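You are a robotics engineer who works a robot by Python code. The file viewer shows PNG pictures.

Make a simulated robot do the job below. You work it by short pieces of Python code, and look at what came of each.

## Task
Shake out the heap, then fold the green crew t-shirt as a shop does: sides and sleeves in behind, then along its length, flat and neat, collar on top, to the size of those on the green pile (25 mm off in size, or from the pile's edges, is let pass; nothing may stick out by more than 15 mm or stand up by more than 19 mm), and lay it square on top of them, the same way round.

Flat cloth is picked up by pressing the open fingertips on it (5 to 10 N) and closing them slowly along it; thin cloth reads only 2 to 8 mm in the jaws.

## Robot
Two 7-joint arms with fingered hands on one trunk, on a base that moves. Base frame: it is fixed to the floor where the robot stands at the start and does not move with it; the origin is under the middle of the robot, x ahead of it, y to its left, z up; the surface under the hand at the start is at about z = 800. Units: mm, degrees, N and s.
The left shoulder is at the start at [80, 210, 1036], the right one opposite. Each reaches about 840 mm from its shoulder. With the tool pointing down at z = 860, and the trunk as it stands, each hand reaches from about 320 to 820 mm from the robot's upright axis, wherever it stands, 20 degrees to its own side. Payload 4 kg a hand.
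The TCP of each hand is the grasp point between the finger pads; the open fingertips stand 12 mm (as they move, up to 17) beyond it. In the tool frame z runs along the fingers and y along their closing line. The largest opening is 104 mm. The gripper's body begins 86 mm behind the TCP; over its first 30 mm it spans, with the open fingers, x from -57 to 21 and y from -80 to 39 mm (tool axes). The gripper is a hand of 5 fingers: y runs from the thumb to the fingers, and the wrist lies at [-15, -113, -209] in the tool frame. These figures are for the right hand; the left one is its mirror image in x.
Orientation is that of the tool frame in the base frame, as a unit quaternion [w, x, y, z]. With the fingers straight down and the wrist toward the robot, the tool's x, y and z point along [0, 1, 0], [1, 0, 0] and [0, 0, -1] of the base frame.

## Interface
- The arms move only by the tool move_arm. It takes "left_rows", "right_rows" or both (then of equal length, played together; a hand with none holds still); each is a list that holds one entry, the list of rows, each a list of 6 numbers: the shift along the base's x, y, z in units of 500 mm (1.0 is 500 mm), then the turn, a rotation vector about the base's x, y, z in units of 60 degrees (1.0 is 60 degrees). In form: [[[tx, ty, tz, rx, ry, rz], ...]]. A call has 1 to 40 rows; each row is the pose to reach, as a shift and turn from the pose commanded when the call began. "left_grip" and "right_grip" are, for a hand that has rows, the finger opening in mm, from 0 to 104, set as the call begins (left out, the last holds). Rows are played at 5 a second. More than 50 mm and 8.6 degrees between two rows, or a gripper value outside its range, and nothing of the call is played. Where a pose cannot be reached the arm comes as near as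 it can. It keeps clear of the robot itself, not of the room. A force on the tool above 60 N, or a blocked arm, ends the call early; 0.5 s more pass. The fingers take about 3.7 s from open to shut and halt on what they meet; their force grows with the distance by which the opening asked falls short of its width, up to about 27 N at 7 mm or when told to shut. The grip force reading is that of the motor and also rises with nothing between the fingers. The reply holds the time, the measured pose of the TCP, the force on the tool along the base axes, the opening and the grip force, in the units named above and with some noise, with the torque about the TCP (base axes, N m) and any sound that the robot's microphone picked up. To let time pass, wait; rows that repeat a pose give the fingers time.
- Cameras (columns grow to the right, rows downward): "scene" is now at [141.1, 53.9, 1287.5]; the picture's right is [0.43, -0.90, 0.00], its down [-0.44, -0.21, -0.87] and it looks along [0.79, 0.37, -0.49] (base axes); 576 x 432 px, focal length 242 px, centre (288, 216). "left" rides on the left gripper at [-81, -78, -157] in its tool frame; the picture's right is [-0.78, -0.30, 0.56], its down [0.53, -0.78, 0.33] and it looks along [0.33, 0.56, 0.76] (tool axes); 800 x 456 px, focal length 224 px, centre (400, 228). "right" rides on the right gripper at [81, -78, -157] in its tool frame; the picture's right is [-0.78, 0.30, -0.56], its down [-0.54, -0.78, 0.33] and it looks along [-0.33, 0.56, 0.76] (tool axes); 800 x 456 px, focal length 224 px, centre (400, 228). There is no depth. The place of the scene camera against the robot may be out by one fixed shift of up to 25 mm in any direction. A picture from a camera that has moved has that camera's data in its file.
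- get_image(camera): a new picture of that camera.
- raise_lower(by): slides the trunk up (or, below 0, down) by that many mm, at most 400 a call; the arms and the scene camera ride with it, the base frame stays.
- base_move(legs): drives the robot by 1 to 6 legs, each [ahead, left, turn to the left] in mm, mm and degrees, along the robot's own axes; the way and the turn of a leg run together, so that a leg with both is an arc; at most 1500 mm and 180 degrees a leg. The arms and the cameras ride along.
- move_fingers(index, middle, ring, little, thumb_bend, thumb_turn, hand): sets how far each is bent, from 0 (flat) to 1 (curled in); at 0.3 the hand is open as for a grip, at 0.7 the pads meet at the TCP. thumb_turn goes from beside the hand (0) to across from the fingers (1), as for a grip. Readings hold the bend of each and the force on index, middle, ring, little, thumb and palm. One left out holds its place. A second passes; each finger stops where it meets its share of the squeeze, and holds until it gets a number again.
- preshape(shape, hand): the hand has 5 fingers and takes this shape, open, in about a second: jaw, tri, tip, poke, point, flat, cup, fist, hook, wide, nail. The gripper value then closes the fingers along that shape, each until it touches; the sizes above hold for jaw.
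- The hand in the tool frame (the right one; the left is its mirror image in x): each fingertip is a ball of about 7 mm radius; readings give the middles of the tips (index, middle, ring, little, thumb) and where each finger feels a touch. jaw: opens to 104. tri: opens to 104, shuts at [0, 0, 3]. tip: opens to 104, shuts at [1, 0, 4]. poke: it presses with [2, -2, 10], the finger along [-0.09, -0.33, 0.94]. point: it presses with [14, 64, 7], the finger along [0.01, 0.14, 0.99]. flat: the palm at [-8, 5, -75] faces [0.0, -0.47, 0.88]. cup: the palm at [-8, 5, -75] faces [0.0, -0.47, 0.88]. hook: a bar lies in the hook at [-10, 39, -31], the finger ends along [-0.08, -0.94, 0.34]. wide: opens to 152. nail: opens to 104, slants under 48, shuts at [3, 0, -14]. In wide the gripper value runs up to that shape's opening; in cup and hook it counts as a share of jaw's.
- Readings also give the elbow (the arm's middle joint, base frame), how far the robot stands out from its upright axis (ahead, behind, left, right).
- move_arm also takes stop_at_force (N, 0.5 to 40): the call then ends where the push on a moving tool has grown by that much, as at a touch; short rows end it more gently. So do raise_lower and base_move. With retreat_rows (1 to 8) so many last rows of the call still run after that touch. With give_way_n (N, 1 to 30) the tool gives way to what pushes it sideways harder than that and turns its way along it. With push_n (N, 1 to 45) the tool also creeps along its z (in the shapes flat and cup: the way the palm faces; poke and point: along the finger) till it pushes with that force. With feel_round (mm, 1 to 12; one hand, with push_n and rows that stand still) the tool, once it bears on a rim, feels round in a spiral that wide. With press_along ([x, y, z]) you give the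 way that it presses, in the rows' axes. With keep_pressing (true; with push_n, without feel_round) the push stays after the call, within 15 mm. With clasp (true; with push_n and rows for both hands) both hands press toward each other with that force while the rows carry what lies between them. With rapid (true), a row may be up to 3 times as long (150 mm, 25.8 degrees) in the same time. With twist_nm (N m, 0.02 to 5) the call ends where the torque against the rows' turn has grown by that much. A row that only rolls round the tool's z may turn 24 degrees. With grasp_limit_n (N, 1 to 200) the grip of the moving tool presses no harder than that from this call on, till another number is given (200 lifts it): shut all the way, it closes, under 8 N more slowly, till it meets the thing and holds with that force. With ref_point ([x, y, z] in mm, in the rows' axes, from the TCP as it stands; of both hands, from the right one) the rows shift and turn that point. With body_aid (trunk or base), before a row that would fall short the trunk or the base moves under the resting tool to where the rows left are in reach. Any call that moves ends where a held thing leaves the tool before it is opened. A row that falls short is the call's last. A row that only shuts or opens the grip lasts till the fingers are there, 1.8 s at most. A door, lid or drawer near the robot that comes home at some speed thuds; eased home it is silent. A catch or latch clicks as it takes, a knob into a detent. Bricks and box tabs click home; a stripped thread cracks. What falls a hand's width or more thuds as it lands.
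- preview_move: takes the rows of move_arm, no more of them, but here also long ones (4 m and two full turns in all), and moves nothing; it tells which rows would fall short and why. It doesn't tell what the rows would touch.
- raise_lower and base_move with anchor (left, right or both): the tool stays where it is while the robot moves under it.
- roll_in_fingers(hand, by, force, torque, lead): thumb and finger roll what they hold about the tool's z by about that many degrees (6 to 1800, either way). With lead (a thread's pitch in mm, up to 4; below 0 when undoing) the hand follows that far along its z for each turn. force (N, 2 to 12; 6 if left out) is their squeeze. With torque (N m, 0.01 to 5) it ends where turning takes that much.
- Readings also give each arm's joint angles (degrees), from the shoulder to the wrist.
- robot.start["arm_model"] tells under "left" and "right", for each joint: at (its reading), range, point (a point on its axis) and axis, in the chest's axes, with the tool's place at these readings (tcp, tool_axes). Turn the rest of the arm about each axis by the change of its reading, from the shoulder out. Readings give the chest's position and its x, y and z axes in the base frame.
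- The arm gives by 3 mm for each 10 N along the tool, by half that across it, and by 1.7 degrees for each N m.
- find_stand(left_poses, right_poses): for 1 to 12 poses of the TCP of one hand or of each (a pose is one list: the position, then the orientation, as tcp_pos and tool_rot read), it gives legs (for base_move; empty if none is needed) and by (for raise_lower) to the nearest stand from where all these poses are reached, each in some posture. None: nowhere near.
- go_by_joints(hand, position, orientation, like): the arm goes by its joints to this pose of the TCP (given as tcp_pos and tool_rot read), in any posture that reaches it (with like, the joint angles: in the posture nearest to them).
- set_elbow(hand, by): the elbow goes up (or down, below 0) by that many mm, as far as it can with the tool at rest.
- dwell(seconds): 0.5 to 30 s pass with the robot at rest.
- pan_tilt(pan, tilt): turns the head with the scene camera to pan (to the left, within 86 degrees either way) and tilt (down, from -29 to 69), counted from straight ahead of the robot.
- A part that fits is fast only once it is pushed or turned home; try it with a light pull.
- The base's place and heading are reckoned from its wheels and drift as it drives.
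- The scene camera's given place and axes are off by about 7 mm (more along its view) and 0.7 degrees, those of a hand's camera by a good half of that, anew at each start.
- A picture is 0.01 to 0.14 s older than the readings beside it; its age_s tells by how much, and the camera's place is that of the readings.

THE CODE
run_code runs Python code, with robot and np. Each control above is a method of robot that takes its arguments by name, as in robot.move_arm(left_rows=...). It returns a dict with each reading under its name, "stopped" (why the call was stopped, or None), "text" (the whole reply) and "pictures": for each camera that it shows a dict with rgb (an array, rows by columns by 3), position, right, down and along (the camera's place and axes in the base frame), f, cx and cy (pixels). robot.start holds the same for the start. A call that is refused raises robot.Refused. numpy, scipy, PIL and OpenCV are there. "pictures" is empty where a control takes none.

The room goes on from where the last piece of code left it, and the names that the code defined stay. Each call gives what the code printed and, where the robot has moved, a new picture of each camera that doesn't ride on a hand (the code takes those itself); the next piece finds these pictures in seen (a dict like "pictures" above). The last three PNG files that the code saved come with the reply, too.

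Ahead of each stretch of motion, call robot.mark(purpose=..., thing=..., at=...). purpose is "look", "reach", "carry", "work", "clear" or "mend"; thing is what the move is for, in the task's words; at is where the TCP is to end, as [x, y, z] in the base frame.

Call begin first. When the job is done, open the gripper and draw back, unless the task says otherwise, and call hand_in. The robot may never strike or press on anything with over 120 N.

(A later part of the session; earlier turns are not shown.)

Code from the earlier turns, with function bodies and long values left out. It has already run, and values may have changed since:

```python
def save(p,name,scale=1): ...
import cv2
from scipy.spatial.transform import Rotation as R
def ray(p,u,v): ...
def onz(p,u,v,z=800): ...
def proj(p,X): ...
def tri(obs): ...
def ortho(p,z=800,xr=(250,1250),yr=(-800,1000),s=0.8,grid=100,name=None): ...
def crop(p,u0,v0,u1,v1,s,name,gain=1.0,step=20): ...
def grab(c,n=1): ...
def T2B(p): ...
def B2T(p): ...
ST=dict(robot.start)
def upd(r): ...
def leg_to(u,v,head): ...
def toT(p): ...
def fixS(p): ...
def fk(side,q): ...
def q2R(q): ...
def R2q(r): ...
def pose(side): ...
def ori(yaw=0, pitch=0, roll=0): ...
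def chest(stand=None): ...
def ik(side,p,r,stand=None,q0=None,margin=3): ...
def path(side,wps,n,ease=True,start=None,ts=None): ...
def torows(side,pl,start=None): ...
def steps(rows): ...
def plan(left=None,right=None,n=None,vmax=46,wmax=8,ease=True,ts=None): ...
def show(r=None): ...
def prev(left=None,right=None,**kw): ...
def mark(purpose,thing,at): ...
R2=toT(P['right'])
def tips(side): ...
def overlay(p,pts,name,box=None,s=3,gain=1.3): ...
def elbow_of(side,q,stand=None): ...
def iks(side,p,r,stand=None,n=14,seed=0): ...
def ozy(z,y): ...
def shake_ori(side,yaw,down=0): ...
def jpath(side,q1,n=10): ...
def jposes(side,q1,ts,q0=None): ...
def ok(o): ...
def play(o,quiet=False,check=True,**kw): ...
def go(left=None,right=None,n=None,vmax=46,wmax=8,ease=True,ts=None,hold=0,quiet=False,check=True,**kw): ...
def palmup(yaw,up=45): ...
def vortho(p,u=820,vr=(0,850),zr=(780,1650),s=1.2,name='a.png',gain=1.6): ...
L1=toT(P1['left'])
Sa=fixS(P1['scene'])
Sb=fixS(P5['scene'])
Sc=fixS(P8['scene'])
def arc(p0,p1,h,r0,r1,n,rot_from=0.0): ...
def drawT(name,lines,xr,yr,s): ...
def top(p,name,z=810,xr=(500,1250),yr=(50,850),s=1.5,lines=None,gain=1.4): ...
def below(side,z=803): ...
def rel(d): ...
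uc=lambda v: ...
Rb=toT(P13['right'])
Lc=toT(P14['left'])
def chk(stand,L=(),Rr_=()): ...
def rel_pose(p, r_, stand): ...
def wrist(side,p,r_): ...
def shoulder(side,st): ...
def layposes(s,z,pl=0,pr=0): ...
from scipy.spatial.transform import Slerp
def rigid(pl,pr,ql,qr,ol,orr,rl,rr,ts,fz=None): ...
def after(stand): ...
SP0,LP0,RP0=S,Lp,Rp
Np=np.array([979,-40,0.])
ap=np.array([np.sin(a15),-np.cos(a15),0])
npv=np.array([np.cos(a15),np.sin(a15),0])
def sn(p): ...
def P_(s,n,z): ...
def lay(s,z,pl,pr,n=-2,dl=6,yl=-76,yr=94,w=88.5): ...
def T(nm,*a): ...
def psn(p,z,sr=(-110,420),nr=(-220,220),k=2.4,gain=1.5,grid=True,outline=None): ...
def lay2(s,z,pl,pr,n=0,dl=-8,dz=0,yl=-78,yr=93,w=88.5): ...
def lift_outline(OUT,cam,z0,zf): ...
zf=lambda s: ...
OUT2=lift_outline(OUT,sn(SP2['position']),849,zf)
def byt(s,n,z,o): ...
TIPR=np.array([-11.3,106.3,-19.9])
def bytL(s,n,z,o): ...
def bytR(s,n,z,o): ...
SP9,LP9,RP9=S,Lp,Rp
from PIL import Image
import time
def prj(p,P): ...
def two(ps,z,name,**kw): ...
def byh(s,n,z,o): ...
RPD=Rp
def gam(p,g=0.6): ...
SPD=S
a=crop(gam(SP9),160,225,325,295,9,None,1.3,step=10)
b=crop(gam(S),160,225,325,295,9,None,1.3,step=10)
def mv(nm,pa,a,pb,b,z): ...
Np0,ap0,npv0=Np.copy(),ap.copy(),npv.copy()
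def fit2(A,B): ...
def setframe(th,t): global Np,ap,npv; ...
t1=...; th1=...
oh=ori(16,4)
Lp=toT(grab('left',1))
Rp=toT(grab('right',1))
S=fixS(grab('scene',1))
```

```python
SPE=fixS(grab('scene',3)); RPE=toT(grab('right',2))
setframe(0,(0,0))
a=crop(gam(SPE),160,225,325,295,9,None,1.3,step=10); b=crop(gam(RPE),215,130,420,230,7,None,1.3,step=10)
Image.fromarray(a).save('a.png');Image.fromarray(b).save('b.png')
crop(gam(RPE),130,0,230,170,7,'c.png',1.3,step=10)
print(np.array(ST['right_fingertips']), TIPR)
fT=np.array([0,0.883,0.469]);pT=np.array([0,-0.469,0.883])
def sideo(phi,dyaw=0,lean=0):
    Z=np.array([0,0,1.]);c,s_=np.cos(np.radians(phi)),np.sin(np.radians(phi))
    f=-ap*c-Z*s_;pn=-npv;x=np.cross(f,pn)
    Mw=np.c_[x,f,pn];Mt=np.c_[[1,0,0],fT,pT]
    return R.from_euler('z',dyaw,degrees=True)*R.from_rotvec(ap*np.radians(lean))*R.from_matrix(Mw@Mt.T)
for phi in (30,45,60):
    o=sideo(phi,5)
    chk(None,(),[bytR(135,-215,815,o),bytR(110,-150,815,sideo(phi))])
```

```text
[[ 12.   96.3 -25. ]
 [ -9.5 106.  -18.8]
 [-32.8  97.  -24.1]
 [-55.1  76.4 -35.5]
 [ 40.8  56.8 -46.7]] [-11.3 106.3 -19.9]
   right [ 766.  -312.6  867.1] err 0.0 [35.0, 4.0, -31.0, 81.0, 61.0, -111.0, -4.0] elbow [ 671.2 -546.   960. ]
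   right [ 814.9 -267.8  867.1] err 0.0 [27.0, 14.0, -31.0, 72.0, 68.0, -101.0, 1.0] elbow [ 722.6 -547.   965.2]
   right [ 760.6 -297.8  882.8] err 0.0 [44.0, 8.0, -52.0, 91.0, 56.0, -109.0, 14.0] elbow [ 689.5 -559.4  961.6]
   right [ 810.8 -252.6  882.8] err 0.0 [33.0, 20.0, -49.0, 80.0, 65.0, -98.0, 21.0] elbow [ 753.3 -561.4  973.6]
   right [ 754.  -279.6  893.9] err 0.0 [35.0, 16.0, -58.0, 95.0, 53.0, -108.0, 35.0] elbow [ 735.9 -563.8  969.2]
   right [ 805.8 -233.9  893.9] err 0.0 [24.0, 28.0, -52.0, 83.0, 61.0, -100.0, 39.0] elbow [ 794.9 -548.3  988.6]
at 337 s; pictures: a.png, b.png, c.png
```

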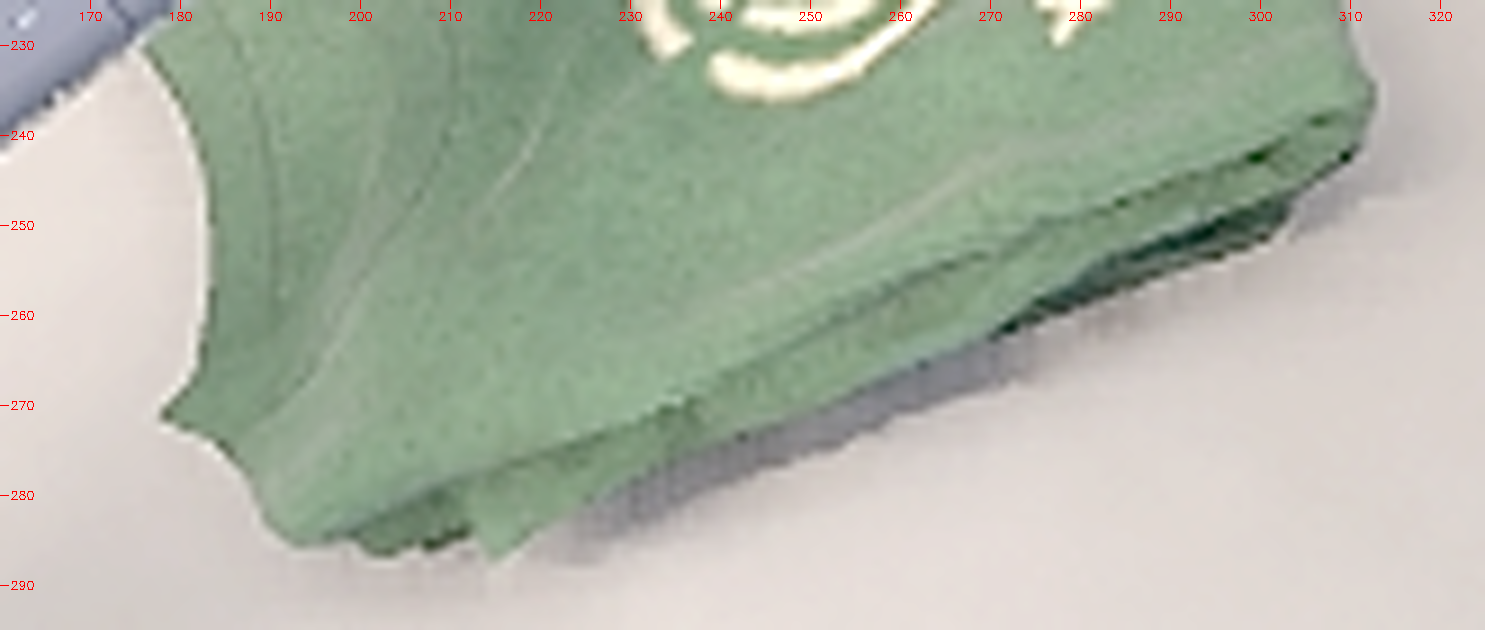

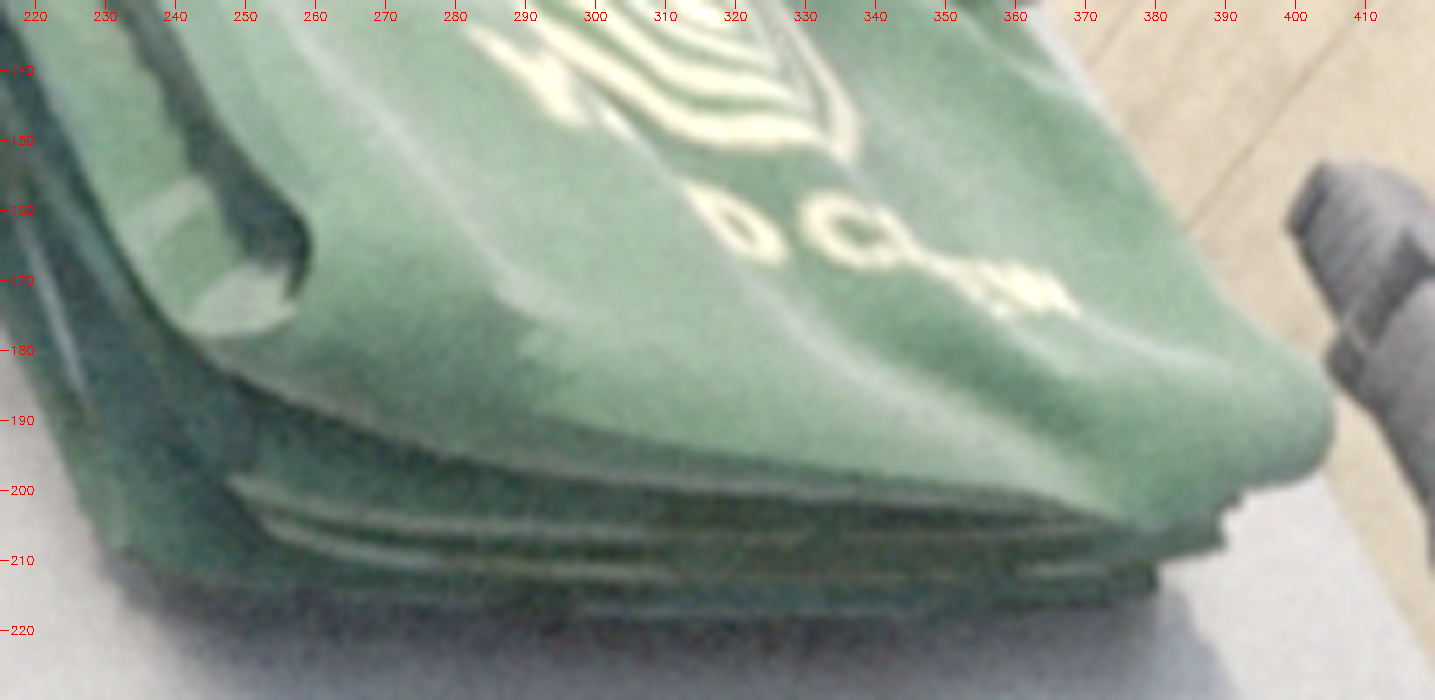

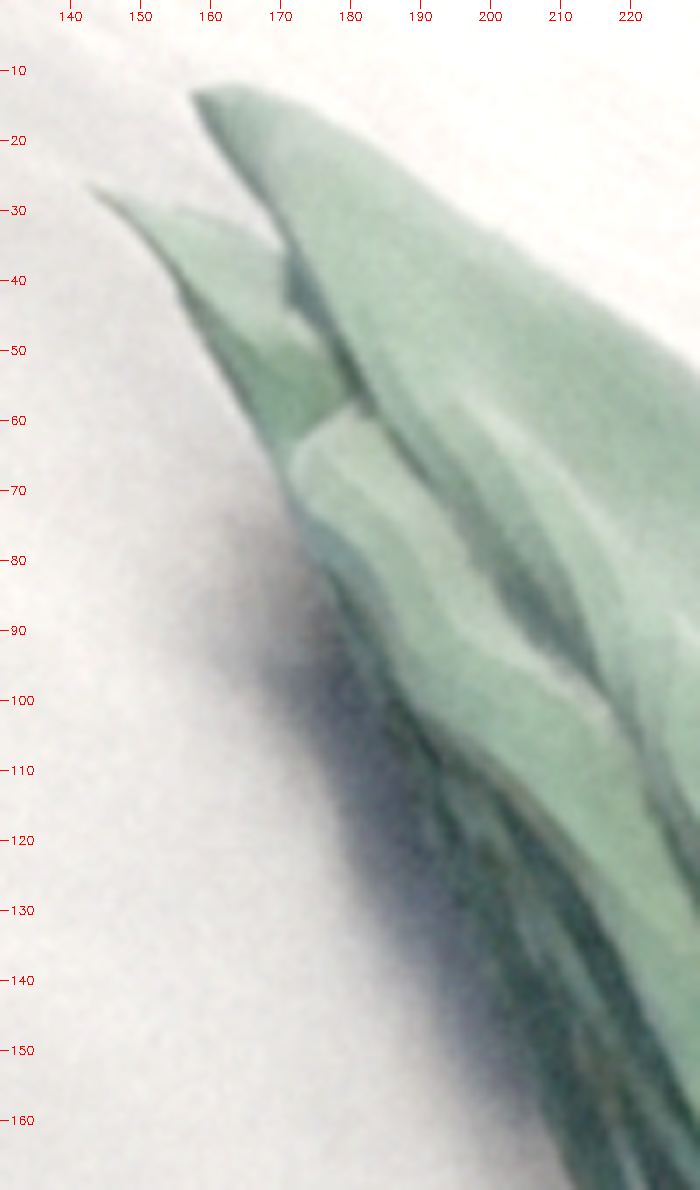

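```python
setframe(0,(0,0))
pr=[mv('S neck',SP9,(168.5,255.5),SPE,(178,271.3),868),mv('S hem c',SP9,(200,275.5),SPE,(215,287.5),862),mv('S loop',SP9,(296,236.5),SPE,(306.5,238.3),880),
mv('R top far fold',RP9,(397.2,203),RPE,(392.5,201.5),841),mv('R top near sh',RP9,(186,39),RPE,(142.5,26.5),858)]
th2,t2=fit2([a for a,b in pr],[b for a,b in pr])
setframe(th2,t2)
print(np.array([sn(t) for t in tips('left')]))
oR=sideo(60,-8)
wr=[(P_(420,-230,935),None),bytR(200,-195,880,oR),bytR(142,-172,819,oR)]
r0=pose('right')[1]; sl=Slerp([0,1],R.concatenate([r0,oR])); wr[0]=(wr[0][0],sl(0.4))
oh2=ori(22,-4)
wl=[byh(127,122,876,oh),byh(127,150,880,oh),byh(120,190,895,oh2)]
o=plan(left=wl,right=wr); print(len(o['left_rows'][0]),ok(o))
for p,r_ in path('right',wr,len(o['left_rows'][0]))[::2]:
    tp=np.array([sn(p+r_.apply(t)) for t in ST['right_fingertips']]); print(sn(p),tp[1],tp[:,2].min(),'wrist',sn(p+r_.apply([-15,-113,-209])),'cam',sn(p+r_.apply([81,-78,-157])))
```

```text
S neck [  1.9 -81. ] -> [  23.  -133.2] [ 21.1 -52.2]
S hem c [  72.8 -157.9] -> [ 104.9 -200.5] [ 32.1 -42.6]
S loop [ 337.2 -135.6] -> [ 362.4 -150. ] [ 25.2 -14.4]
R top far fold [340.7 146.7] -> [337.9 131.7] [ -2.8 -15. ]
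R top near sh [  53.6 -158. ] -> [  85.6 -203.8] [ 32.  -45.8]
rot 6.29 centre shift [ 13.4 -32.4] res 1.8
[[147.  114.8 876. ]
 [128.8 120.2 869.7]
 [110.6 115.6 873.8]
 [ 89.8 107.6 887.4]
 [189.3 125.5 901.7]]
15 (False, 'right hand would fall short: row 5, 6, 7, 8, 9, 10, 11, 12, 13, 14, 15 (row 5: joint 1, 6 at its end (1 is at the shoulder); short by 30.0 mm and 8.0 degrees; another posture of the arm reaches the last pose; with body_aid the robot looks for a place from which the rows are in reach)')
[ 492.5 -115.9  921. ] [446.  -38.5 980.3] 980.3 wrist [ 623.7 -250.9 1066.7] cam [ 514.8 -269.3 1036.1]
[ 462.9 -173.   926.8] [419.7 -82.1 966. ] 965.1 wrist [ 589.8 -274.6 1100.7] cam [ 480.1 -295.7 1075. ]
[ 427.  -222.4  933.6] [ 388.  -122.5  946.6] 944.4 wrist [ 550.6 -278.7 1129.1] cam [ 439.9 -301.2 1109.4]
[ 385.4 -253.6  941.5] [ 350.8 -152.2  926.9] 923.9 wrist [ 507.8 -260.4 1145.6] cam [ 396.1 -282.5 1132.1]
[ 324.4 -272.5  950.7] [ 294.  -177.5  909.2] 905.9 wrist [ 447.7 -229.3 1149.7] cam [ 335.1 -249.5 1142.1]
[ 258.3 -274.8  957.5] [ 231.8 -193.3  891.7] 888.7 wrist [ 384.7 -185.  1138.1] cam [ 271.3 -201.6 1135.7]
[ 199.5 -257.2  943.3] [ 174.9 -186.8  865.1] 862.5 wrist [ 328.7 -142.5 1107.1] cam [ 214.8 -156.3 1107.3]
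[ 164.8 -243.3  897.9] [ 140.2 -172.9  819.7] 817.1 wrist [ 293.9 -128.6 1061.7] cam [ 180.1 -142.4 1061.8]
at 337 s; pictures: scene
```

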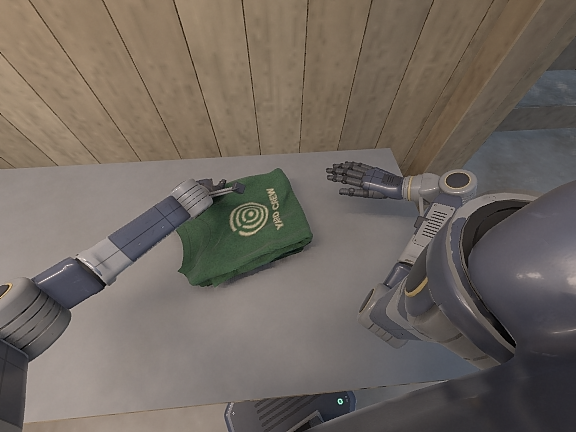

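```python
r0=pose('right')[1]
for phi in (45,52,60):
  for dy in (-8,-14):
    oR=sideo(phi,dy); sl=Slerp([0,1],R.concatenate([r0,oR]))
    for nm,wr in dict(a=[bytR(380,-40,950,sl(0.35)),bytR(240,-110,930,sl(0.8)),bytR(160,-172,890,oR),bytR(142,-172,821,oR)],
                      b=[bytR(330,-60,950,sl(0.25)),bytR(190,-120,930,sl(0.6)),bytR(145,-172,880,sl(0.92)),bytR(142,-172,821,oR)]).items():
        o=plan(right=wr); g=ok(o); print(phi,dy,nm,len(o['right_rows'][0]),g[1][:170])
```

```text
45 -8 a 15 every row is in reach
45 -8 b 14 every row is in reach
45 -14 a 15 every row is in reach
45 -14 b 14 every row is in reach
52 -8 a 15 every row is in reach
52 -8 b 14 right hand would fall short: row 9 (row 9: joint 6 at its end (1 is at the shoulder); short by 9.0 mm and 3.0 degrees; another posture of the arm reaches the last pose; w
52 -14 a 15 every row is in reach
52 -14 b 15 every row is in reach
60 -8 a 15 every row is in reach
60 -8 b 15 right hand would fall short: row 9, 12, 13, 14, 15 (row 9: joint 6 at its end (1 is at the shoulder); short by 11.0 mm and 3.0 degrees; another posture of the arm reaches
60 -14 a 15 every row is in reach
60 -14 b 15 right hand would fall short: row 10, 13, 14, 15 (row 10: joint 6 at its end (1 is at the shoulder); short by 6.0 mm and 2.0 degrees; another posture of the arm reaches th
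at 337 s; pictures: scene
```

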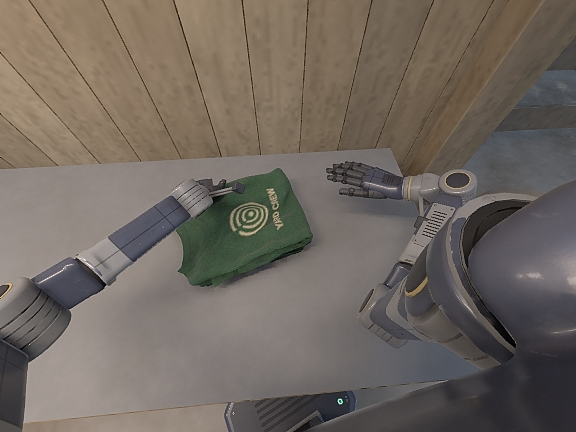

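```python
oR=sideo(60,-8); sl=Slerp([0,1],R.concatenate([r0,oR]))
wr=[bytR(380,-40,955,sl(0.35)),bytR(240,-110,935,sl(0.8)),bytR(160,-172,895,oR),bytR(142,-174,850,oR),bytR(142,-172,818,oR)]
o=plan(right=wr); N=len(o['right_rows'][0])
pl=path('left',wl,11); o['left_rows']=[torows('left',pl+[pl[-1]]*(N-11))]
print(N,ok(o))
mark('mend','green pile, to push it back to its place',wr[-1][0])
r=play(o)
print(np.array([sn(t) for t in tips('right')]))
Lp=toT(grab('left',1)); Rp=toT(grab('right',1)); S=fixS(grab('scene',1)); LPF,RPF,SPF=Lp,Rp,S
print(sn(Lp['position']),sn(Rp['position']))
Image.fromarray(np.vstack([psn(Lp,858,outline=OUT2,nr=(0,200),k=2.6),psn(Rp,862,outline=OUT2,nr=(-220,-20),k=2.6)])).save('a.png')
Image.fromarray(Lp['rgb']).resize((1600,912),Image.LANCZOS).save('b.png')
Image.fromarray(Rp['rgb']).resize((1600,912),Image.LANCZOS).save('c.png')
```

```text
15 (True, 'every row is in reach')
t 340.4 stopped None
left [1121.5 -132.4  885.6] z [-0.06, -0.03, -1.0] y [0.92, 0.38, -0.07] F [ 3.2  1.4 -0.6] open 40.0 grip 0.1 ff [0.1, 0.0, 0.0, 0.0, 0.0, 0.1] q [-7.0, 69.0, -80.0, 36.0, 44.0, -56.0, 50.0]
right [ 765.5 -308.6  896.8] z [-0.91, 0.03, -0.41] y [0.36, 0.54, -0.76] F [1.6 1.5 2.4] open 0.0 grip 0.1 ff [0.1, 0.0, 0.1, 0.1, 0.0, 0.0] q [64.0, 33.0, -94.0, 101.0, 71.0, -93.0, 44.0]
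chest [ 506.8 -376.6 1261.1]
["left joints allow a turn about the tool's z of: [60.0, -30.0]", "right joints allow a turn about the tool's z of: [140.0, -130.0]"]
[[ 127.5 -169.8  839.3]
 [ 140.2 -172.5  818.7]
 [ 165.4 -175.7  816.1]
 [ 196.2 -179.7  825.3]
 [ 125.2 -168.8  892.8]]
[ 211.7   87.  1046.7] [ 179.4 -142.4 1061.7]
at 340 s; pictures: scene, a.png, b.png, c.png
```

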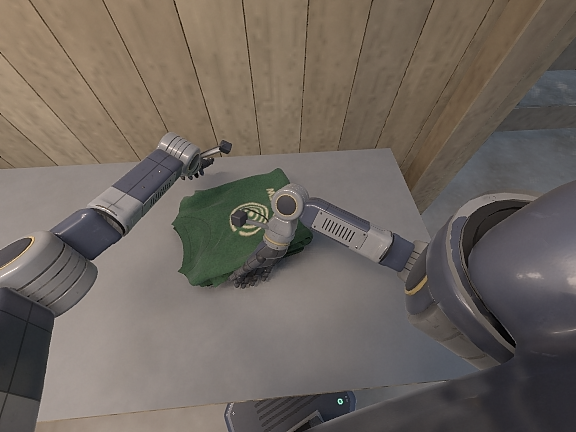

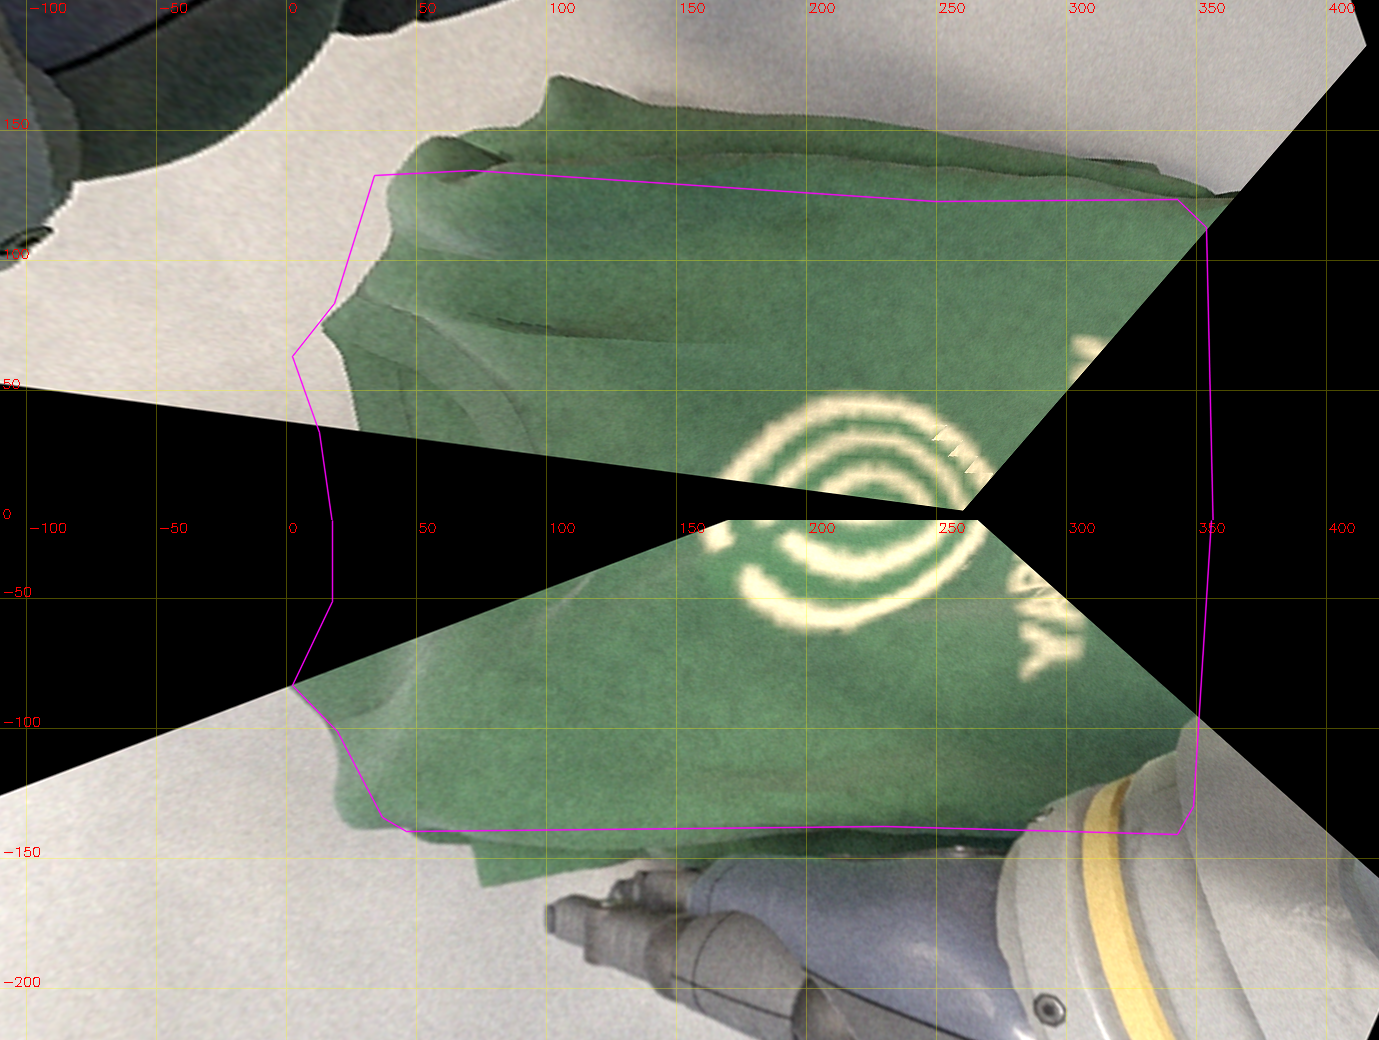

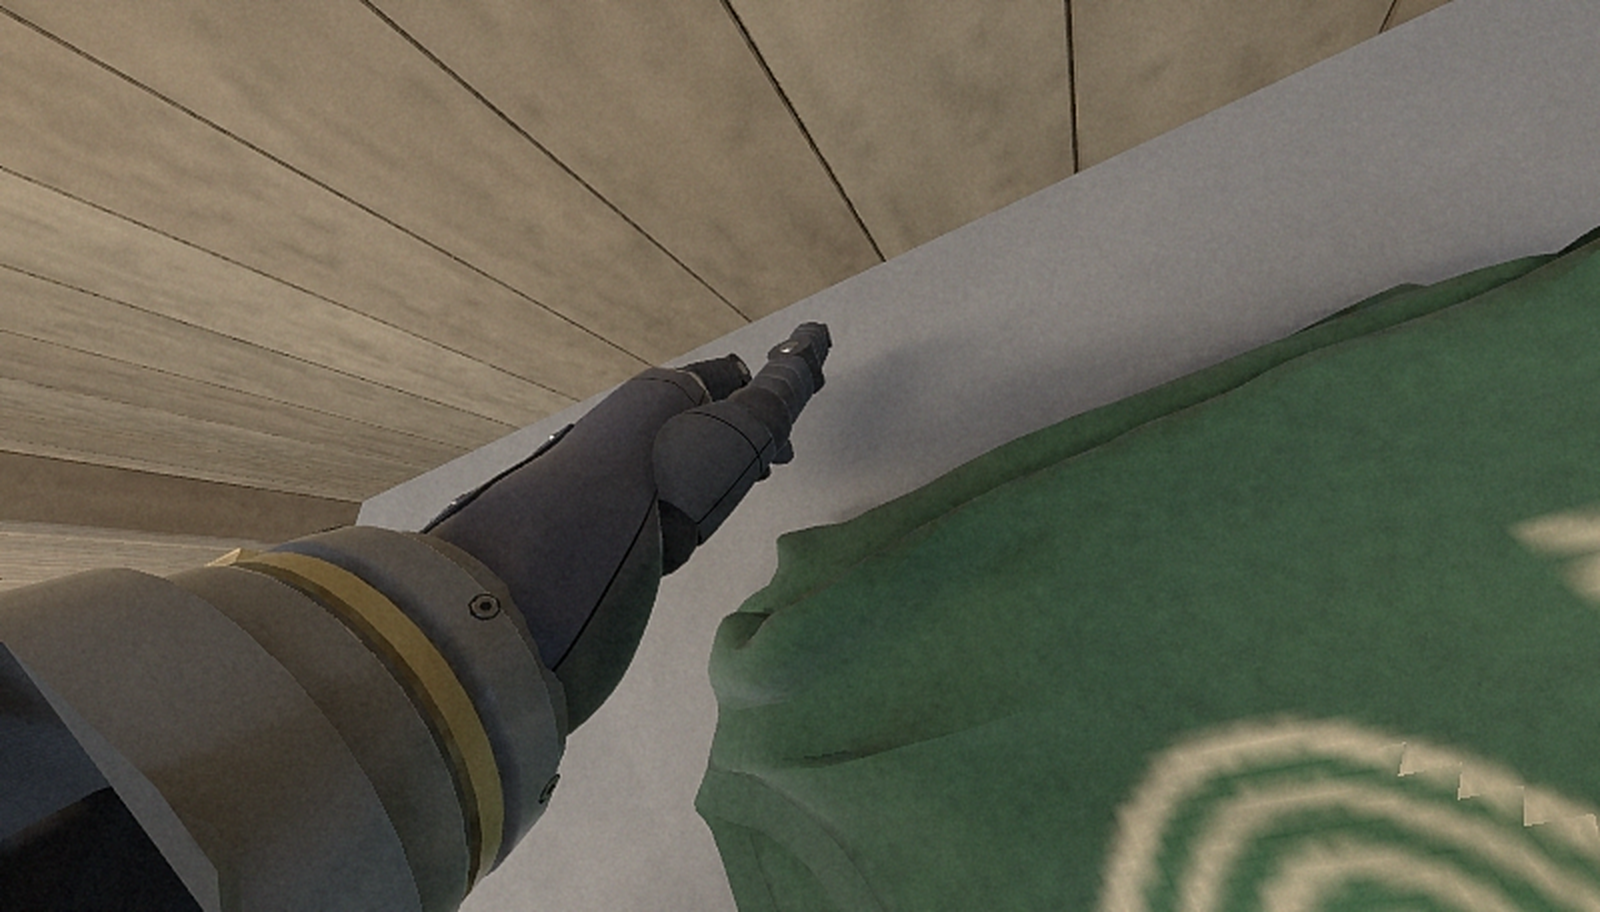

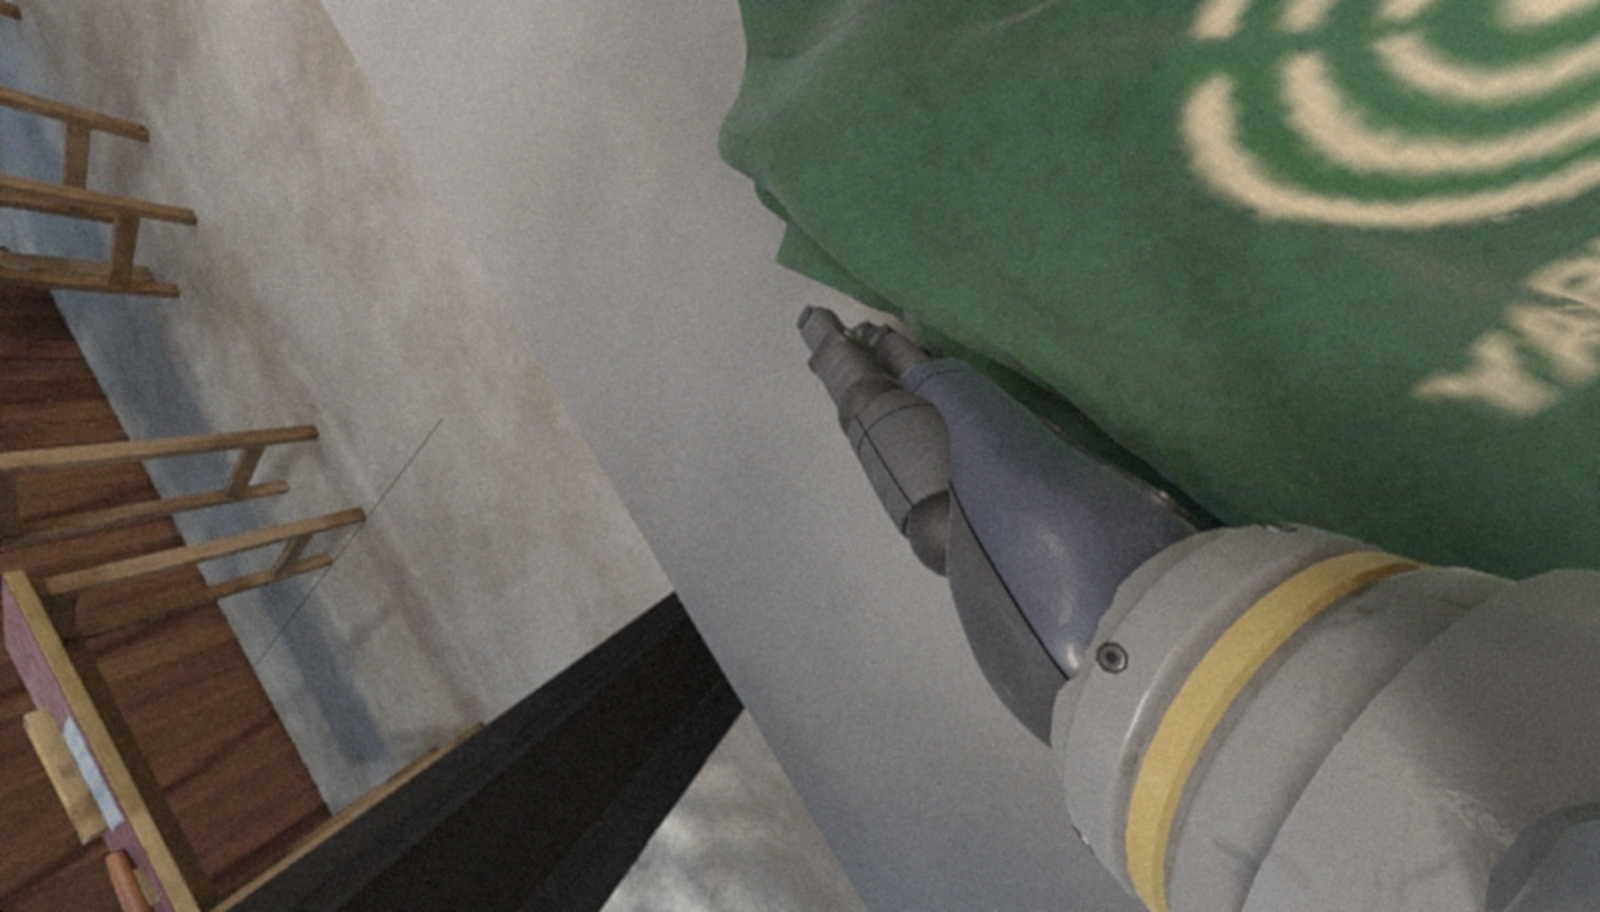

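```python
def inframe(f,s,n,z,dy=-8):
    setframe(th2*f,np.array(t2)*f+ (np.array([180,-4])-np.array([[np.cos(th2*f),-np.sin(th2*f)],[np.sin(th2*f),np.cos(th2*f)]])@[180,-4]) - f*(np.array([180,-4])-np.array([[np.cos(th2),-np.sin(th2)],[np.sin(th2),np.cos(th2)]])@[180,-4]))
    return bytR(s,n,z,sideo(60,dy))
wr=[inframe(1,142,-151,818),inframe(0.6,142,-151,818,-7),inframe(0.2,142,-151,818,-6)]
setframe(0,(0,0))
print([sn(w[0]+w[1].apply(TIPR)) for w in wr])
mark('mend','green pile, pushed back to its place',wr[-1][0])
r=go(right=wr,n=12,hold=1)
print(np.array([sn(t) for t in tips('right')]))
Lp=toT(grab('left',1)); Rp=toT(grab('right',1)); S=fixS(grab('scene',2))
Image.fromarray(np.vstack([psn(Lp,858,outline=OUT2,nr=(0,200),k=2.6),psn(Rp,862,outline=OUT2,nr=(-220,-20),k=2.6)])).save('a.png')
a=crop(gam(SP9),160,225,325,295,9,None,1.3,step=10); b=crop(gam(S),160,225,325,295,9,None,1.3,step=10)
Image.fromarray(np.vstack([a,b])).save('c.png')
Image.fromarray(psn(S,874,outline=OUT2)).save('b.png')
```

```text
[array([ 171.7, -186.7,  818. ]), array([ 159.8, -172.6,  818. ]), array([ 147.9, -158.3,  818. ])]
t 343.4 stopped None
left [1121.4 -132.2  885.6] z [-0.06, -0.03, -1.0] y [0.92, 0.38, -0.07] F [ 3.2  1.4 -0.6] open 40.0 grip 0.0 ff [0.0, 0.1, 0.1, 0.0, 0.0, 0.0] q [-7.0, 69.0, -80.0, 36.0, 44.0, -56.0, 50.0]
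right [ 803.4 -266.9  897.8] z [-0.91, 0.07, -0.41] y [0.38, 0.51, -0.77] F [-1.1 -0.9  2.1] open 0.0 grip 0.0 ff [0.0, 1.3, 0.1, 0.1, 0.1, 0.1] q [49.0, 36.0, -82.0, 92.0, 74.0, -90.0, 46.0]
chest [ 506.8 -376.4 1261.1]
["right joints allow a turn about the tool's z of: [120.0, -120.0]"]
[[ 132.6 -158.2  840.2]
 [ 147.2 -160.2  819. ]
 [ 170.9 -161.4  815.5]
 [ 202.  -163.4  826.2]
 [ 130.2 -156.5  893.4]]
at 344 s; pictures: scene, a.png, c.png, b.png
```

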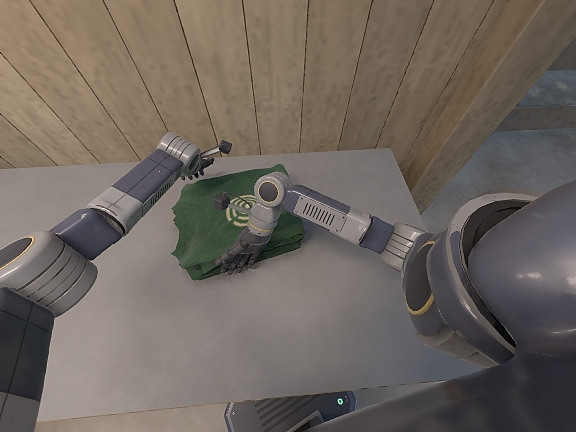

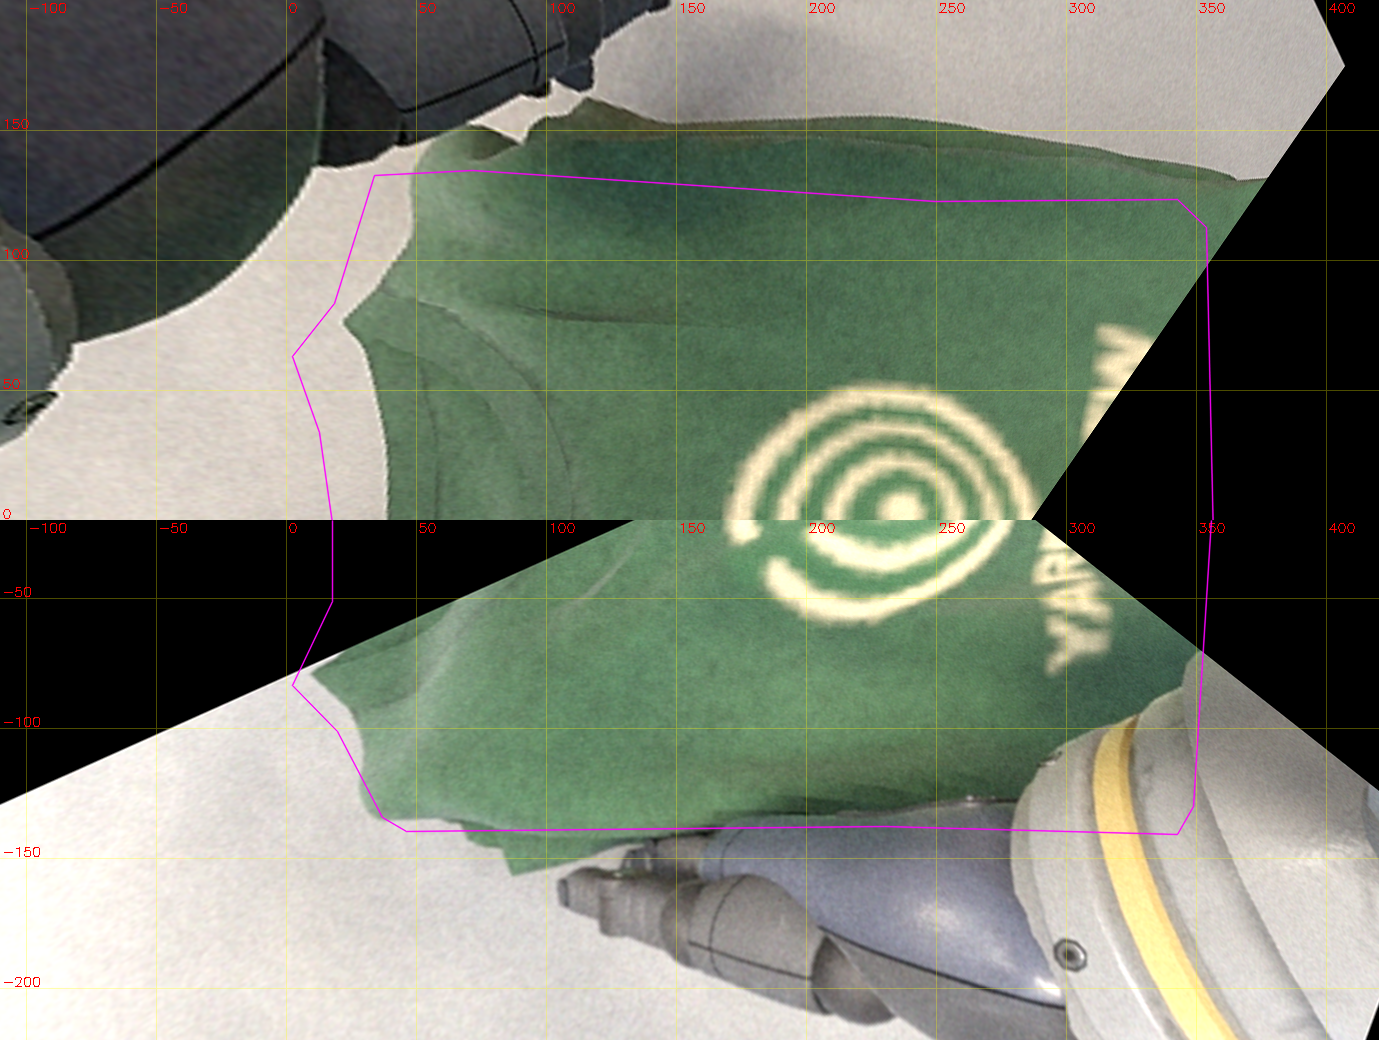

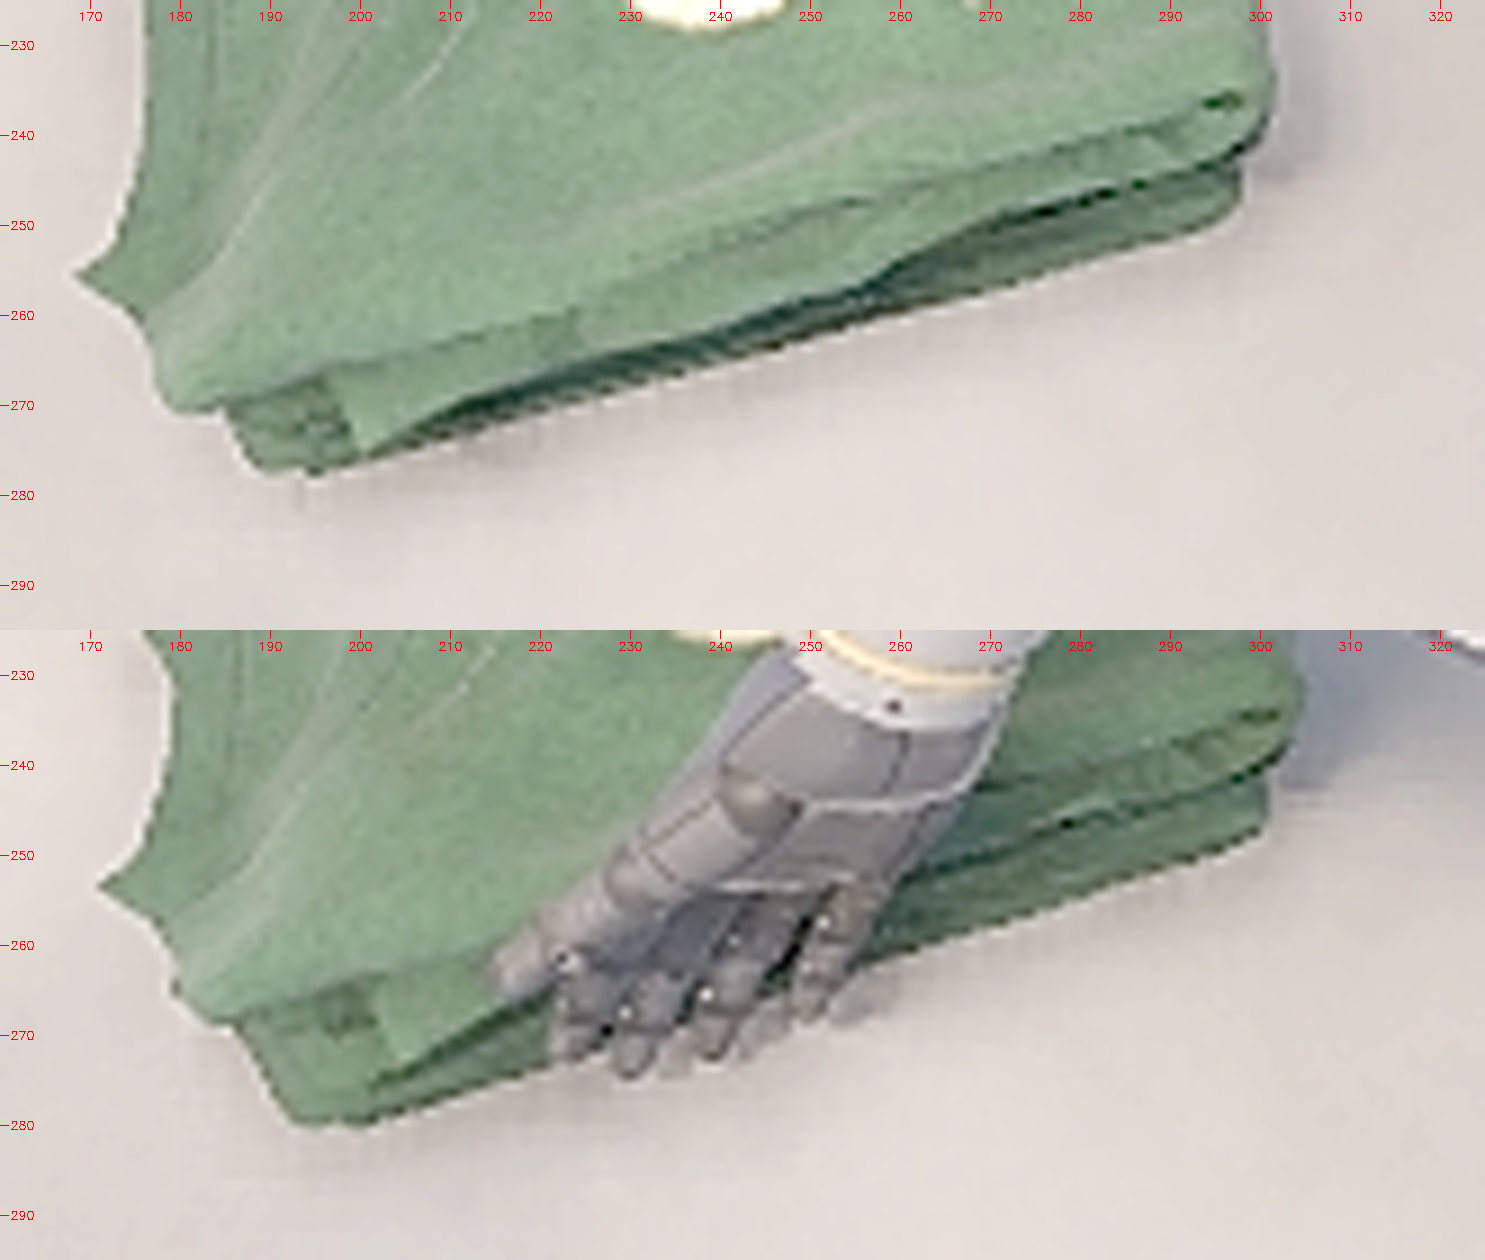

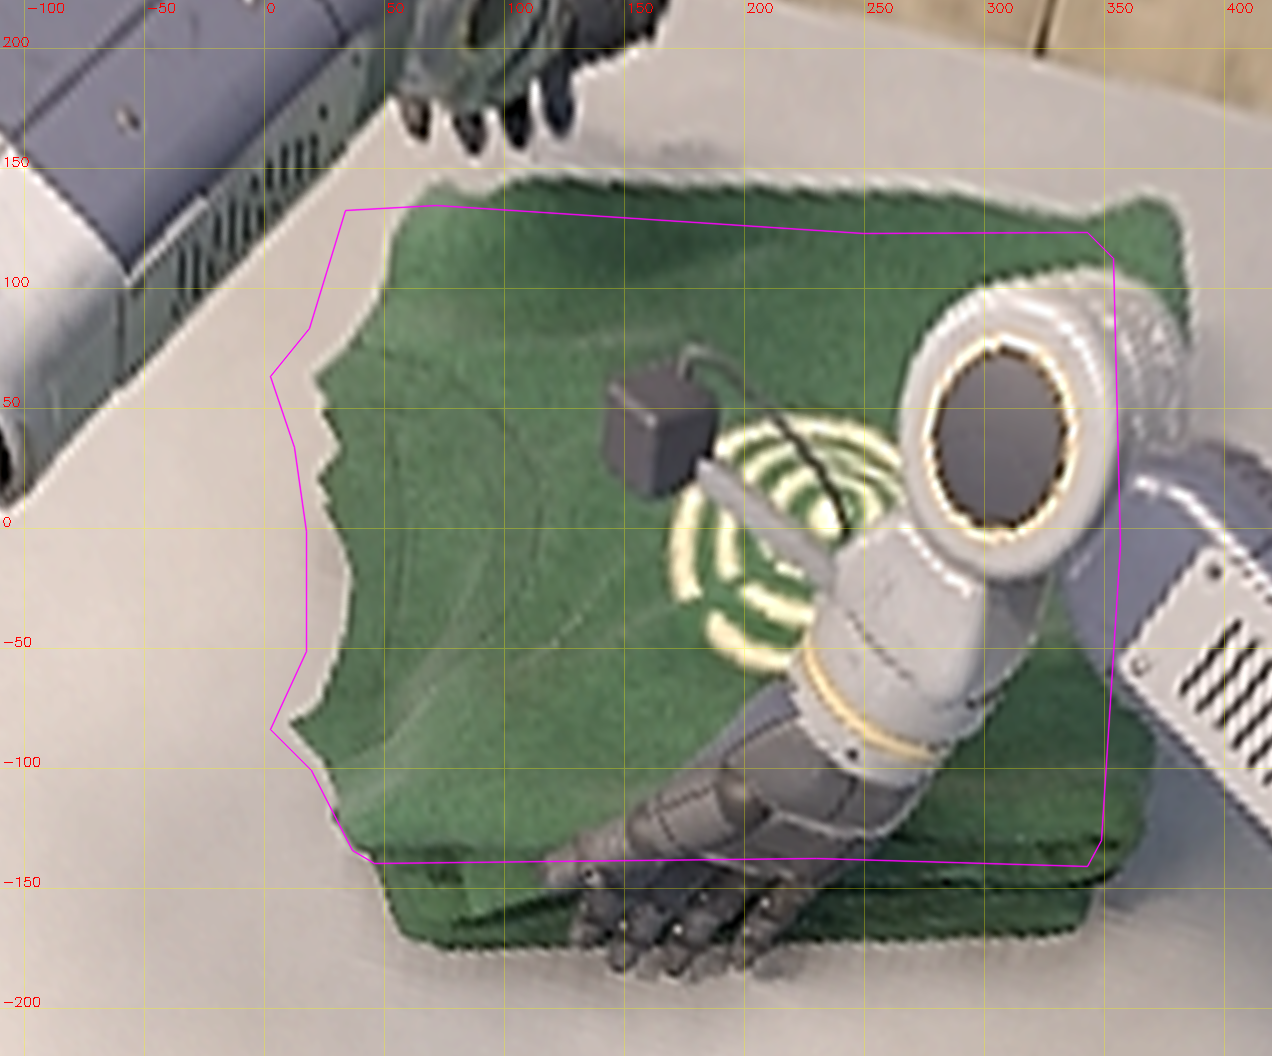

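```python
SPG=S; LPG=Lp; RPG=Rp
import os,glob
print([(f,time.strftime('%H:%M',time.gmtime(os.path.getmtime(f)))) for f in sorted(glob.glob('*'),key=os.path.getmtime)])
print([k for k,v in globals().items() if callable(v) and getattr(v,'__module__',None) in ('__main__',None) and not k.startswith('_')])
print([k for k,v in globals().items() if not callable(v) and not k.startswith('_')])
ims=[cv2.resize(p['rgb'],(768,576)) for p in (Sa,Sb,Sc,SP0)]
Image.fromarray(np.vstack([np.hstack(ims[:2]),np.hstack(ims[2:])])).save('a.png')
ims=[p['rgb'] for p in (Rb,Lc,R2,L1,LP0,RP0)]
Image.fromarray(np.vstack([np.hstack(ims[:2]),np.hstack(ims[2:4]),np.hstack(ims[4:])])).save('b.png')
```

```text
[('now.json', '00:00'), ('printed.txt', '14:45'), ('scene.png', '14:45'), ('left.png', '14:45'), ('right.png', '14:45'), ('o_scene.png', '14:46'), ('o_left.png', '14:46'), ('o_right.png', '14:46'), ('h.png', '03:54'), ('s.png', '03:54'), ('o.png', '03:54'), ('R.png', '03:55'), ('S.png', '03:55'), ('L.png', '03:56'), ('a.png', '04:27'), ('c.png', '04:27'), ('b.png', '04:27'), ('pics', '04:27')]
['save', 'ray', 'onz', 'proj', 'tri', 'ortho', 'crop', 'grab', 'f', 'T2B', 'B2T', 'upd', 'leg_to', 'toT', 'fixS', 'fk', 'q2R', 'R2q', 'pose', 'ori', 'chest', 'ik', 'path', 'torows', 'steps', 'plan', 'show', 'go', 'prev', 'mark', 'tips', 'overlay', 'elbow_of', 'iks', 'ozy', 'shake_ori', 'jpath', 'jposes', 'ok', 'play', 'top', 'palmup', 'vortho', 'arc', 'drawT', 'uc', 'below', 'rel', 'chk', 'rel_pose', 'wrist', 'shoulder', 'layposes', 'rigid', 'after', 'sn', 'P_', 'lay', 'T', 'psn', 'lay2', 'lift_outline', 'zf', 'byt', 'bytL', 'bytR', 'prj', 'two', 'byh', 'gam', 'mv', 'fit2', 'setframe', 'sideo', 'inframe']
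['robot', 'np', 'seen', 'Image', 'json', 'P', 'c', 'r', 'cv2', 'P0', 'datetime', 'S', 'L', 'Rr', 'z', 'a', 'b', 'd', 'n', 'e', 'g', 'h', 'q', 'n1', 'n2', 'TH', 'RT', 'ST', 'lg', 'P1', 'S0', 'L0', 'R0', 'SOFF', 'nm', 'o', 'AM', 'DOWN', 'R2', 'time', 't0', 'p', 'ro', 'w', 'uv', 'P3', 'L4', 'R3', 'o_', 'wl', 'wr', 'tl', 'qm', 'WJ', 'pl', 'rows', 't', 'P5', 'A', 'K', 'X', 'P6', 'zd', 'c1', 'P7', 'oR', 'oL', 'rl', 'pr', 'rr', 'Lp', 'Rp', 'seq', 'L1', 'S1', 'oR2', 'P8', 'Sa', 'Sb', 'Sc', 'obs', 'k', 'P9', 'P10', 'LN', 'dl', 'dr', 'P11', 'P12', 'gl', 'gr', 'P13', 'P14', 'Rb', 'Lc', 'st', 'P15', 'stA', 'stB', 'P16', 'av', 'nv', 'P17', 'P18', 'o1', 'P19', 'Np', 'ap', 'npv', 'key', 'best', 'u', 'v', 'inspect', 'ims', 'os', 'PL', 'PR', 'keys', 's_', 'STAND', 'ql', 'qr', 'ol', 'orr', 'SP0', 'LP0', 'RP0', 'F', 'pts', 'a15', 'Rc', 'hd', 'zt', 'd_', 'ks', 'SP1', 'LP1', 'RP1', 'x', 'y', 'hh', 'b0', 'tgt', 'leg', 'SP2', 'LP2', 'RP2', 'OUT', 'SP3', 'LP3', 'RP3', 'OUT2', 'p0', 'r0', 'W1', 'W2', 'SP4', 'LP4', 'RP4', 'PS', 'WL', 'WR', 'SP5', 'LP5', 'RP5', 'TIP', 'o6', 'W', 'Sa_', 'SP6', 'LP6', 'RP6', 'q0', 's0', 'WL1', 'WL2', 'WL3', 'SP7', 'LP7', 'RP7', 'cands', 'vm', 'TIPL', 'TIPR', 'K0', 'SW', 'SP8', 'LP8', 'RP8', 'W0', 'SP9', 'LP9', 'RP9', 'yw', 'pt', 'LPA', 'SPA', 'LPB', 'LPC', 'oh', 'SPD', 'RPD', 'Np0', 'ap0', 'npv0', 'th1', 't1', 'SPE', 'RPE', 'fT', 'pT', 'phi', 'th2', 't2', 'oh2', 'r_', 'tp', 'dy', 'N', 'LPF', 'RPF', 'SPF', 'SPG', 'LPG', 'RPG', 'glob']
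at 344 s; pictures: a.png, b.png
```

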